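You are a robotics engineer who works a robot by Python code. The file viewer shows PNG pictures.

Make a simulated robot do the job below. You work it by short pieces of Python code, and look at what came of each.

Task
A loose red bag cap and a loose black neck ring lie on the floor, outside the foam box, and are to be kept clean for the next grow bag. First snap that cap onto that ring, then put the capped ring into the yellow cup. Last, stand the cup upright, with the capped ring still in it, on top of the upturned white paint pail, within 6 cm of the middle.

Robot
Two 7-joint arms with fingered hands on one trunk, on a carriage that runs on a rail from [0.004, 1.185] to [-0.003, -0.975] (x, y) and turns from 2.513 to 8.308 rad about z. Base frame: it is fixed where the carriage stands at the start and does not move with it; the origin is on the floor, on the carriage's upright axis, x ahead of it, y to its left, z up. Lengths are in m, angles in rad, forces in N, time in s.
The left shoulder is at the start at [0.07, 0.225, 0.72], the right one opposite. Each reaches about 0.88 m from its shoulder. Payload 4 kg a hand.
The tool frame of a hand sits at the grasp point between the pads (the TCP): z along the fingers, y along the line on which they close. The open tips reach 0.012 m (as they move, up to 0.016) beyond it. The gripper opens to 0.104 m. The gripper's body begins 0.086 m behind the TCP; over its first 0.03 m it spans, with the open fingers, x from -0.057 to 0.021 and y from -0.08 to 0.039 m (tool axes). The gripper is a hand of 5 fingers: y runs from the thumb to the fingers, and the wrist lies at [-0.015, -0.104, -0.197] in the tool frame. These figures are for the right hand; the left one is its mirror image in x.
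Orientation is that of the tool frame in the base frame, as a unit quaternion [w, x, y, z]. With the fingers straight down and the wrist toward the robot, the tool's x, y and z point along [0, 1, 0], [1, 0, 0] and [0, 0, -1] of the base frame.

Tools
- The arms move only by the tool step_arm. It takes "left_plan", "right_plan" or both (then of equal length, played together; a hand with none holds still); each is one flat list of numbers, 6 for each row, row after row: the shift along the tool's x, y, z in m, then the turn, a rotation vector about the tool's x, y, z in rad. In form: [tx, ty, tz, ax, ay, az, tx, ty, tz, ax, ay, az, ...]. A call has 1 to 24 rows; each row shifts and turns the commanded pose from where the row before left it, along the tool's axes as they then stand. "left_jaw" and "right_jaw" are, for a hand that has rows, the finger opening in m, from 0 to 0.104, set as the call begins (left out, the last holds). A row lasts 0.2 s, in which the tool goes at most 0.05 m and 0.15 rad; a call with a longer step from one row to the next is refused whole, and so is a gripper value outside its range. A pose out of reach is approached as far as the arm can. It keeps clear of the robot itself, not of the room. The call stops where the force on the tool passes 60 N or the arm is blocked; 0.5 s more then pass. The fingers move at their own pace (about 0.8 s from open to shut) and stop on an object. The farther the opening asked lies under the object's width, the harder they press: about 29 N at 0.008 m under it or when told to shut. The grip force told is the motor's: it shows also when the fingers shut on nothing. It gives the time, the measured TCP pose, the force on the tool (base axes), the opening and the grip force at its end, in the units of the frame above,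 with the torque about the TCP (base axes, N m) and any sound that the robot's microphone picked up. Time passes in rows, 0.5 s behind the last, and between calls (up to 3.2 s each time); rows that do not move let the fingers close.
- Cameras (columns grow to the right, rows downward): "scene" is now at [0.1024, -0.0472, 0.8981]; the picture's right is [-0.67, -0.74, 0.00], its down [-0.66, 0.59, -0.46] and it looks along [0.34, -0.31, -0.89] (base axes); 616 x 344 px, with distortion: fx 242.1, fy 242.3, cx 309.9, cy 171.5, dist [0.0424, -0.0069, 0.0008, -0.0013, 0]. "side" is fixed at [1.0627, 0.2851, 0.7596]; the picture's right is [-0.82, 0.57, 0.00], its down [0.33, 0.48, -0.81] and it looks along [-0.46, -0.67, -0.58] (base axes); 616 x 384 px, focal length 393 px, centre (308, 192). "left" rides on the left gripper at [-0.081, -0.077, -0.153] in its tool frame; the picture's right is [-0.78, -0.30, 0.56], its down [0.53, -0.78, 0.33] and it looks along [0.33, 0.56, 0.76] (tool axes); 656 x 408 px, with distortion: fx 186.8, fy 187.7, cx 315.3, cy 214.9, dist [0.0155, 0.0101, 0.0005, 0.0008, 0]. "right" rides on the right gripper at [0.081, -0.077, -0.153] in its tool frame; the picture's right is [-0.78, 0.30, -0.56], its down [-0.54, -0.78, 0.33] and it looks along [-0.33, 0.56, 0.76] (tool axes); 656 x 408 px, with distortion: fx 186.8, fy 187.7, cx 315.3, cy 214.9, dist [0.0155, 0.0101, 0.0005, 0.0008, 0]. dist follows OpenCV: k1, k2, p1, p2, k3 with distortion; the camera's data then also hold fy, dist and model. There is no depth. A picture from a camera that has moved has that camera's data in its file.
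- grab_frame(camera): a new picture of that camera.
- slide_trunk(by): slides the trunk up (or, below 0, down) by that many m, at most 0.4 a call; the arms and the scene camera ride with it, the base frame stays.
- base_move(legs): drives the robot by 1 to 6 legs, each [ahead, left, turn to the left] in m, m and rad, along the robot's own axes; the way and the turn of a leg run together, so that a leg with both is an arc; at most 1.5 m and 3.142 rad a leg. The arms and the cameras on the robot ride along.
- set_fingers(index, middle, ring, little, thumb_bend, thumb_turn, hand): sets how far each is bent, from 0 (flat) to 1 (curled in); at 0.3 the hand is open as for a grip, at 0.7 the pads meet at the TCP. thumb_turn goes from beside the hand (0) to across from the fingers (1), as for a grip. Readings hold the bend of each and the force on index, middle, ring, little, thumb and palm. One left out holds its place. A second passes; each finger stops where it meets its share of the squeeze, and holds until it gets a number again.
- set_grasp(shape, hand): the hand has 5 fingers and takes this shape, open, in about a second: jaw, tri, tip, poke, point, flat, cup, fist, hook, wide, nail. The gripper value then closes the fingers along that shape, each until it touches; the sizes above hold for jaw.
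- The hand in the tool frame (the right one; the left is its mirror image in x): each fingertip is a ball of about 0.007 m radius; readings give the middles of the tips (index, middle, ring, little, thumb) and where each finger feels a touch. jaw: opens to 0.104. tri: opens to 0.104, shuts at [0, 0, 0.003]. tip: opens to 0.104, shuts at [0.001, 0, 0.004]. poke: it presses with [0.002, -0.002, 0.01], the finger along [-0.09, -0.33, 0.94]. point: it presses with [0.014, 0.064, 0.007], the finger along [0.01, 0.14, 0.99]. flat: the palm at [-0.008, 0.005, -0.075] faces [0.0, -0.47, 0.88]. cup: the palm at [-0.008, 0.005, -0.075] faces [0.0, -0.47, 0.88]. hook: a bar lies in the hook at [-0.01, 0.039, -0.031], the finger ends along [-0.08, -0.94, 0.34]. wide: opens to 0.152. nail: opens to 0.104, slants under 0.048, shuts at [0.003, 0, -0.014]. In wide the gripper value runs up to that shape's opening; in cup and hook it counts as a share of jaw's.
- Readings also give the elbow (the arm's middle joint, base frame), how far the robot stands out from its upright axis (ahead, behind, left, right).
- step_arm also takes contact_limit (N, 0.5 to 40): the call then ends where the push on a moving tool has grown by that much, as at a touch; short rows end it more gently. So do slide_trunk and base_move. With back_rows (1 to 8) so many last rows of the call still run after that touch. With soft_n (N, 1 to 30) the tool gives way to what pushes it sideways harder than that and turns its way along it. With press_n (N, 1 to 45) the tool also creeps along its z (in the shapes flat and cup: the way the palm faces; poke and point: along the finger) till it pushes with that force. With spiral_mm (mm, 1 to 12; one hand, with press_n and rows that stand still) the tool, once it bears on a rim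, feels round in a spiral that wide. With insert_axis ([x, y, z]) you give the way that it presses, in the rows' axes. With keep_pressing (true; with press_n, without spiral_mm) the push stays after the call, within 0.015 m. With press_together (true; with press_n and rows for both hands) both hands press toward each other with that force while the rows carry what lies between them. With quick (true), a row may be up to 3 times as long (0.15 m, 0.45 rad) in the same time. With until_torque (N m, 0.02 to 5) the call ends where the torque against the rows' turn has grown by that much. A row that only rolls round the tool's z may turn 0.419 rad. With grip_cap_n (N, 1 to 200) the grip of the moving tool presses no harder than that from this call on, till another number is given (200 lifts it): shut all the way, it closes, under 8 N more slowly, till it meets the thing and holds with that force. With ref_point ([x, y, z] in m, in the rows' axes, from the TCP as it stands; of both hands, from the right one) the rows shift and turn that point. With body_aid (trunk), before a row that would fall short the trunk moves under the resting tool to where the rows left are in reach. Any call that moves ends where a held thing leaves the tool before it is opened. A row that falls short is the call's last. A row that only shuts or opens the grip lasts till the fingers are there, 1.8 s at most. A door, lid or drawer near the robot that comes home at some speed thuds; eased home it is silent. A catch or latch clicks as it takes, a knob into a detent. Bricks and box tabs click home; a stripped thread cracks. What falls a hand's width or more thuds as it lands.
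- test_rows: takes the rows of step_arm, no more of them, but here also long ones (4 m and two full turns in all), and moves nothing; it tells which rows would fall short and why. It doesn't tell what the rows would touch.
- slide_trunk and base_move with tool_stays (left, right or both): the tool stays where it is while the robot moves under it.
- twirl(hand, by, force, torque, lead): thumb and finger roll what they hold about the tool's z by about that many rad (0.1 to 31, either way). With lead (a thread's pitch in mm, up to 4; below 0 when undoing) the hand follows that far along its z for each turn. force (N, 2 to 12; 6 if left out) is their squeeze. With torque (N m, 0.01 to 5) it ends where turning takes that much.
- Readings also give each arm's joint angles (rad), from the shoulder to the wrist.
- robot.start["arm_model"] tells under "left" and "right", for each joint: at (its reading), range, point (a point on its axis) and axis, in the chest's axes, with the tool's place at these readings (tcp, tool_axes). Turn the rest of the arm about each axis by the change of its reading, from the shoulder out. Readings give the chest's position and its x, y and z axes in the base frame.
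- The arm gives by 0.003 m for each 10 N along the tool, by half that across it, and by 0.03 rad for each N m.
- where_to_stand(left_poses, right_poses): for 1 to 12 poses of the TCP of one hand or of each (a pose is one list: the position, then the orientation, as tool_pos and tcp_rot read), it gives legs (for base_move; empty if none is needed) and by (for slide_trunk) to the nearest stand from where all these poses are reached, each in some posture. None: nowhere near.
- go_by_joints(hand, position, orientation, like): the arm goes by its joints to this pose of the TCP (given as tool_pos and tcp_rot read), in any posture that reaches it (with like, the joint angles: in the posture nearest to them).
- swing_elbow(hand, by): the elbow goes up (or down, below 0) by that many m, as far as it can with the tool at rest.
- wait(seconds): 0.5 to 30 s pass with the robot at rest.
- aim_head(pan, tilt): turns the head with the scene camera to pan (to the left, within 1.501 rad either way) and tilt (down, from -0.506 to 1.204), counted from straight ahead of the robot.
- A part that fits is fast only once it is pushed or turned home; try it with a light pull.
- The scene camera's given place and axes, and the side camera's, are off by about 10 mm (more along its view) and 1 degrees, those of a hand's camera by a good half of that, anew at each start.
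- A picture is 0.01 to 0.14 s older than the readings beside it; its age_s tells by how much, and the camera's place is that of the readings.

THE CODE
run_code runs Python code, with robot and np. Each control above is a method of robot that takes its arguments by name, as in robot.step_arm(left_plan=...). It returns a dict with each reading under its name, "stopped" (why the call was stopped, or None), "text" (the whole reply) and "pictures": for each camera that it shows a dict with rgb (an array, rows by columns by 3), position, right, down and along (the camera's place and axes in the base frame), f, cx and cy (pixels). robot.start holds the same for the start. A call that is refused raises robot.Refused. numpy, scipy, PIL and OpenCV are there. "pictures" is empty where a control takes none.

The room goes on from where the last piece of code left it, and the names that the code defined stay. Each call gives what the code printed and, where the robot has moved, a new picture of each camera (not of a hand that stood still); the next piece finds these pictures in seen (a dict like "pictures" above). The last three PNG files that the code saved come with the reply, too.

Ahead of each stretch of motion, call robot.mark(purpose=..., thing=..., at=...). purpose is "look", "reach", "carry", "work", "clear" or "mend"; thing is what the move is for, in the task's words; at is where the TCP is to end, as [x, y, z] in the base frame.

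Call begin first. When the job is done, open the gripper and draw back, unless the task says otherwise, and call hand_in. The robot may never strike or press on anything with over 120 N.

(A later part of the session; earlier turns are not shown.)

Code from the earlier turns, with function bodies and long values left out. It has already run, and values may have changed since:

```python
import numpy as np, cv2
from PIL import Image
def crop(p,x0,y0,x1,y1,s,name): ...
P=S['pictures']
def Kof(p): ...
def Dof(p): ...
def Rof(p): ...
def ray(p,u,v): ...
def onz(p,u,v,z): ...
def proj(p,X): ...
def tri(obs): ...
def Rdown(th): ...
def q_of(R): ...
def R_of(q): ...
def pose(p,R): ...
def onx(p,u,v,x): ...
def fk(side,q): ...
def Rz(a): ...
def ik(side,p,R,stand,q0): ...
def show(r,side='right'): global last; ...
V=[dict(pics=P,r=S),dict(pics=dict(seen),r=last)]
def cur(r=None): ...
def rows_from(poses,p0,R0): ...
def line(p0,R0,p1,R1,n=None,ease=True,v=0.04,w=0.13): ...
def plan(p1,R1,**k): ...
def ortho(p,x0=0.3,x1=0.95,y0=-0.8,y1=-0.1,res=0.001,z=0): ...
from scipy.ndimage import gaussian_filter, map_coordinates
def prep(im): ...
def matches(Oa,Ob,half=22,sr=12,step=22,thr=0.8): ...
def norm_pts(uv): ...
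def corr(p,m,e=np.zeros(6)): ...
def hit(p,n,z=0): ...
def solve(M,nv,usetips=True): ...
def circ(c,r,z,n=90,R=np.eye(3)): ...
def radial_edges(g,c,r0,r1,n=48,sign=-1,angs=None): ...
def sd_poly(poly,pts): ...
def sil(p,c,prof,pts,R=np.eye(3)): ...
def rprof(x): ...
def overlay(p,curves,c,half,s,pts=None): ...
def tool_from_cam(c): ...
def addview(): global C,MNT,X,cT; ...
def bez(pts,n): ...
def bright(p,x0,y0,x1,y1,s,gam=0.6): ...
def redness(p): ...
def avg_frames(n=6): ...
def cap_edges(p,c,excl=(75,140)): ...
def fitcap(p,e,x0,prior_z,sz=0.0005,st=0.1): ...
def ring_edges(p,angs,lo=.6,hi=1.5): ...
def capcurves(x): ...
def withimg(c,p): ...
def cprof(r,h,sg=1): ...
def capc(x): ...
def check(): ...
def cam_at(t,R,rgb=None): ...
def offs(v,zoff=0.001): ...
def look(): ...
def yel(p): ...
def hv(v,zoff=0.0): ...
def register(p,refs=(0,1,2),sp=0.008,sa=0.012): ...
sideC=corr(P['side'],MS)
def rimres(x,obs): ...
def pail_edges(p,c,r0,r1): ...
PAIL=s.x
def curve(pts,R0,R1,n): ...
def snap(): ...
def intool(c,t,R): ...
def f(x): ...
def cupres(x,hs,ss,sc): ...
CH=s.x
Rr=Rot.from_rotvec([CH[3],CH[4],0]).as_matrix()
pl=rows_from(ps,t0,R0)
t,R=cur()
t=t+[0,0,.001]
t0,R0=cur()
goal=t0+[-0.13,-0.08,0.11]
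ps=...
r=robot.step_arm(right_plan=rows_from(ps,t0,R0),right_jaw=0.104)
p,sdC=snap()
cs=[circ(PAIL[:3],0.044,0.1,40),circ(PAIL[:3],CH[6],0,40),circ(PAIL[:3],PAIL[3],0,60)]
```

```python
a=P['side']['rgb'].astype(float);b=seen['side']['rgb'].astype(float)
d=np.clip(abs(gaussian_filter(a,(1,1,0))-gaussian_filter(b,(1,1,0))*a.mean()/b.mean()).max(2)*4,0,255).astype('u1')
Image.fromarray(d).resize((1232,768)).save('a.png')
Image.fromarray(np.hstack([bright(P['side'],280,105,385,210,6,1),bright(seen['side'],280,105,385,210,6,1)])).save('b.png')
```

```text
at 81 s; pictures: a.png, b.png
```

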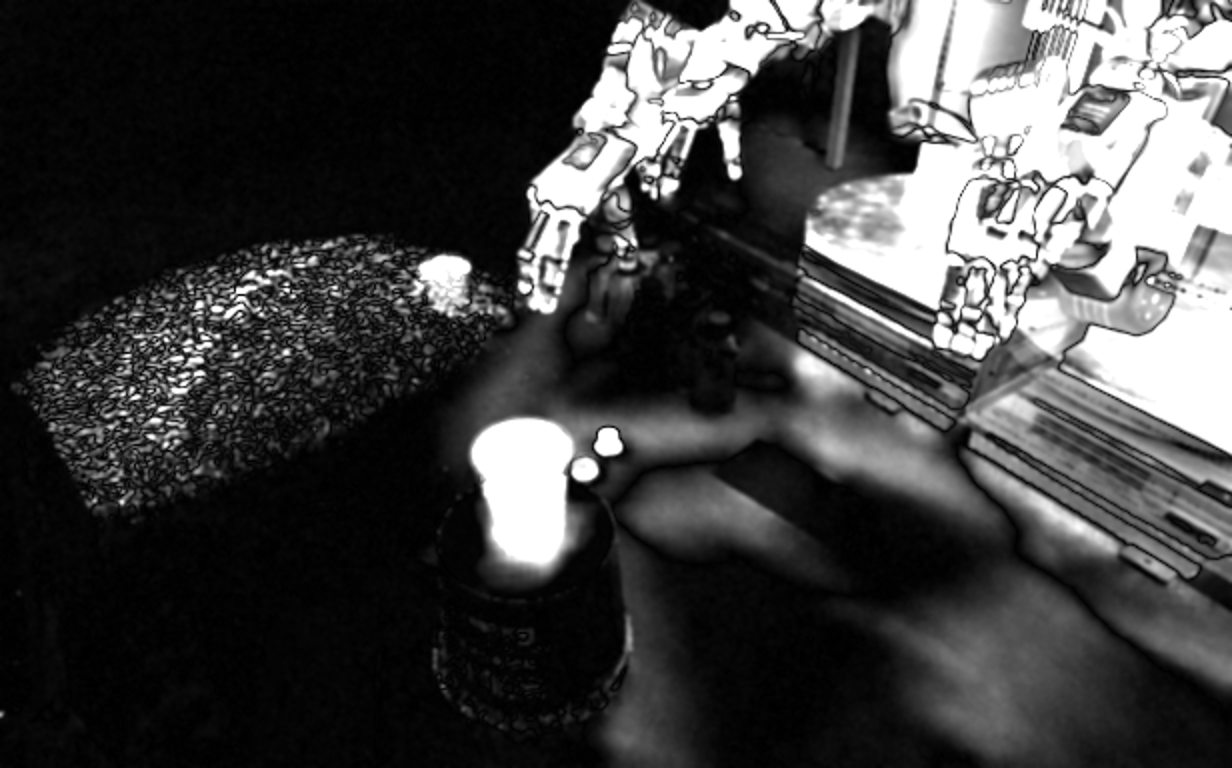

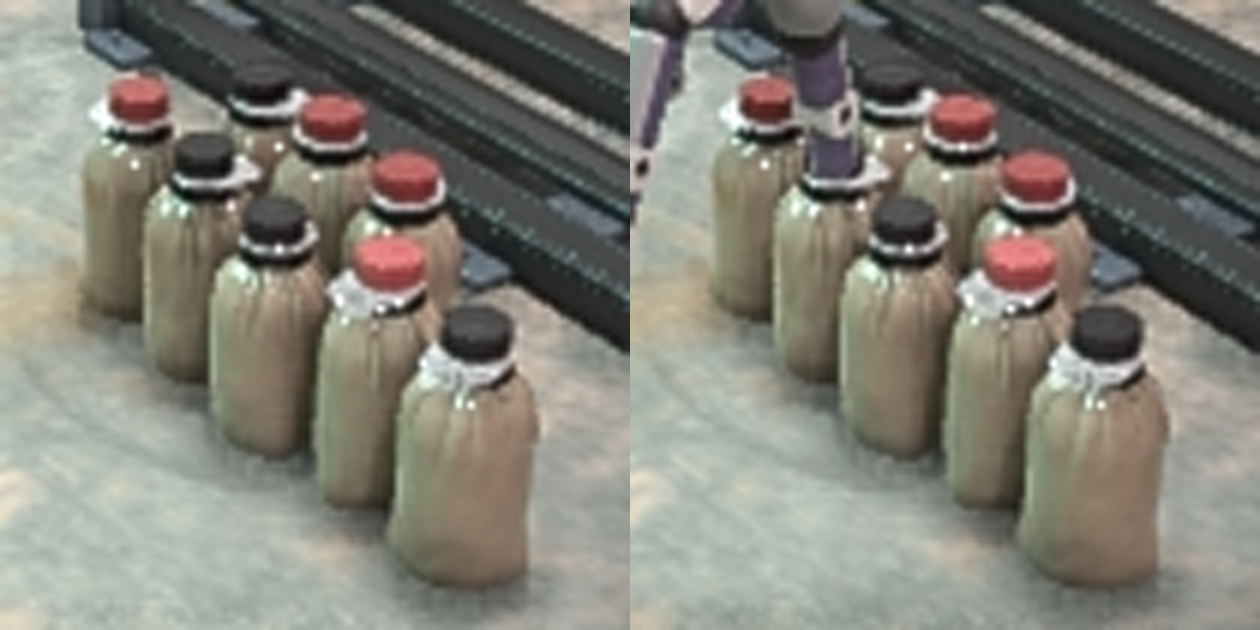

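```python
def shift(a,b,box):
    x0,y0,x1,y1=box;A=a['rgb'][y0:y1,x0:x1].mean(2).astype('f4');B=b['rgb'][y0:y1,x0:x1].mean(2).astype('f4')
    w=np.eye(2,3,dtype='f4');c,w=cv2.findTransformECC(A,B,w,cv2.MOTION_TRANSLATION,(3,100,1e-5),None,3);return np.round(w[:,2],2)
for i,v in enumerate(V):
    if 'side' in v['pics']: print(i,v['r']['clock'],[shift(P['side'],v['pics']['side'],bx) for bx in [(30,185,80,235),(90,140,150,200),(160,150,205,190)]])
print('m per px',np.linalg.norm(onz(sideC,100,180,.08)-onz(sideC,101,180,.08)),np.linalg.norm(onz(sideC,100,180,.08)-onz(sideC,100,181,.08)))
print('pail',shift(P['side'],seen['side'],(222,305,300,355)))
```

```text
0 0.0 [array([-0.,  0.], dtype=float32), array([0., 0.], dtype=float32), array([0., 0.], dtype=float32)]
1 2.4 [array([-0.01,  0.  ], dtype=float32), array([-0., -0.], dtype=float32), array([-0.,  0.], dtype=float32)]
2 5.4 [array([-0.,  0.], dtype=float32), array([-0.,  0.], dtype=float32), array([-0.01, -0.  ], dtype=float32)]
3 8.0 [array([-0.  ,  0.01], dtype=float32), array([-0.,  0.], dtype=float32), array([ 0., -0.], dtype=float32)]
4 9.3 [array([-0.  ,  0.01], dtype=float32), array([-0.,  0.], dtype=float32), array([-0.,  0.], dtype=float32)]
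5 11.3 [array([0.  , 0.01], dtype=float32), array([-0.,  0.], dtype=float32), array([-0.,  0.], dtype=float32)]
6 13.4 [array([-0.  ,  0.01], dtype=float32), array([-0., -0.], dtype=float32), array([-0., -0.], dtype=float32)]
7 14.4 [array([-0.01,  0.01], dtype=float32), array([-0., -0.], dtype=float32), array([-0., -0.], dtype=float32)]
8 15.8 [array([-0.  ,  0.01], dtype=float32), array([-0.,  0.], dtype=float32), array([-0.01, -0.  ], dtype=float32)]
9 17.6 [array([-0.  ,  0.01], dtype=float32), array([-0.,  0.], dtype=float32), array([-0., -0.], dtype=float32)]
10 19.6 [array([-0.  ,  0.01], dtype=float32), array([-0.,  0.], dtype=float32), array([-0., -0.], dtype=float32)]
11 22.8 [array([-0.,  0.], dtype=float32), array([-0.01,  0.  ], dtype=float32), array([-0., -0.], dtype=float32)]
12 24.2 [array([-0.01,  0.01], dtype=float32), array([-0., -0.], dtype=float32), array([ 0., -0.], dtype=float32)]
13 28.1 [array([-0.  ,  0.01], dtype=float32), array([-0.01,  0.  ], dtype=float32), array([-0., -0.], dtype=float32)]
14 31.5 [array([0.29, 0.9 ], dtype=float32), array([0.54, 1.92], dtype=float32), array([0.23, 0.6 ], dtype=float32)]
15 35.0 [array([0.29, 0.89], dtype=float32), array([0.53, 1.93], dtype=float32), array([0.2 , 0.61], dtype=float32)]
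16 38.0 [array([0.22, 1.16], dtype=float32), array([0.58, 2.18], dtype=float32), array([0.24, 0.67], dtype=float32)]
17 44.8 [array([0.21, 1.15], dtype=float32), array([0.58, 2.18], dtype=float32), array([0.24, 0.67], dtype=float32)]
18 51.2 [array([0.21, 1.16], dtype=float32), array([0.6 , 2.17], dtype=float32), array([0.24, 0.67], dtype=float32)]
19 55.7 [array([0.21, 1.19], dtype=float32), array([0.58, 2.18], dtype=float32), array([0.2 , 0.67], dtype=float32)]
20 63.4 [array([0.22, 1.19], dtype=float32), array([0.59, 2.18], dtype=float32), array([0.23, 0.66], dtype=float32)]
21 70.3 [array([0.21, 1.16], dtype=float32), array([0.58, 2.18], dtype=float32), array([0.22, 0.66], dtype=float32)]
22 79.8 [array([0.21, 1.15], dtype=float32), array([0.58, 2.18], dtype=float32), array([0.21, 0.66], dtype=float32)]
m per px 0.0030857327803315597 0.00605294639593193
pail [-0.03 -0.03]
at 81 s; pictures: none, as the robot has not moved
```

Request:
hand_in()

```text
Handed in.
```

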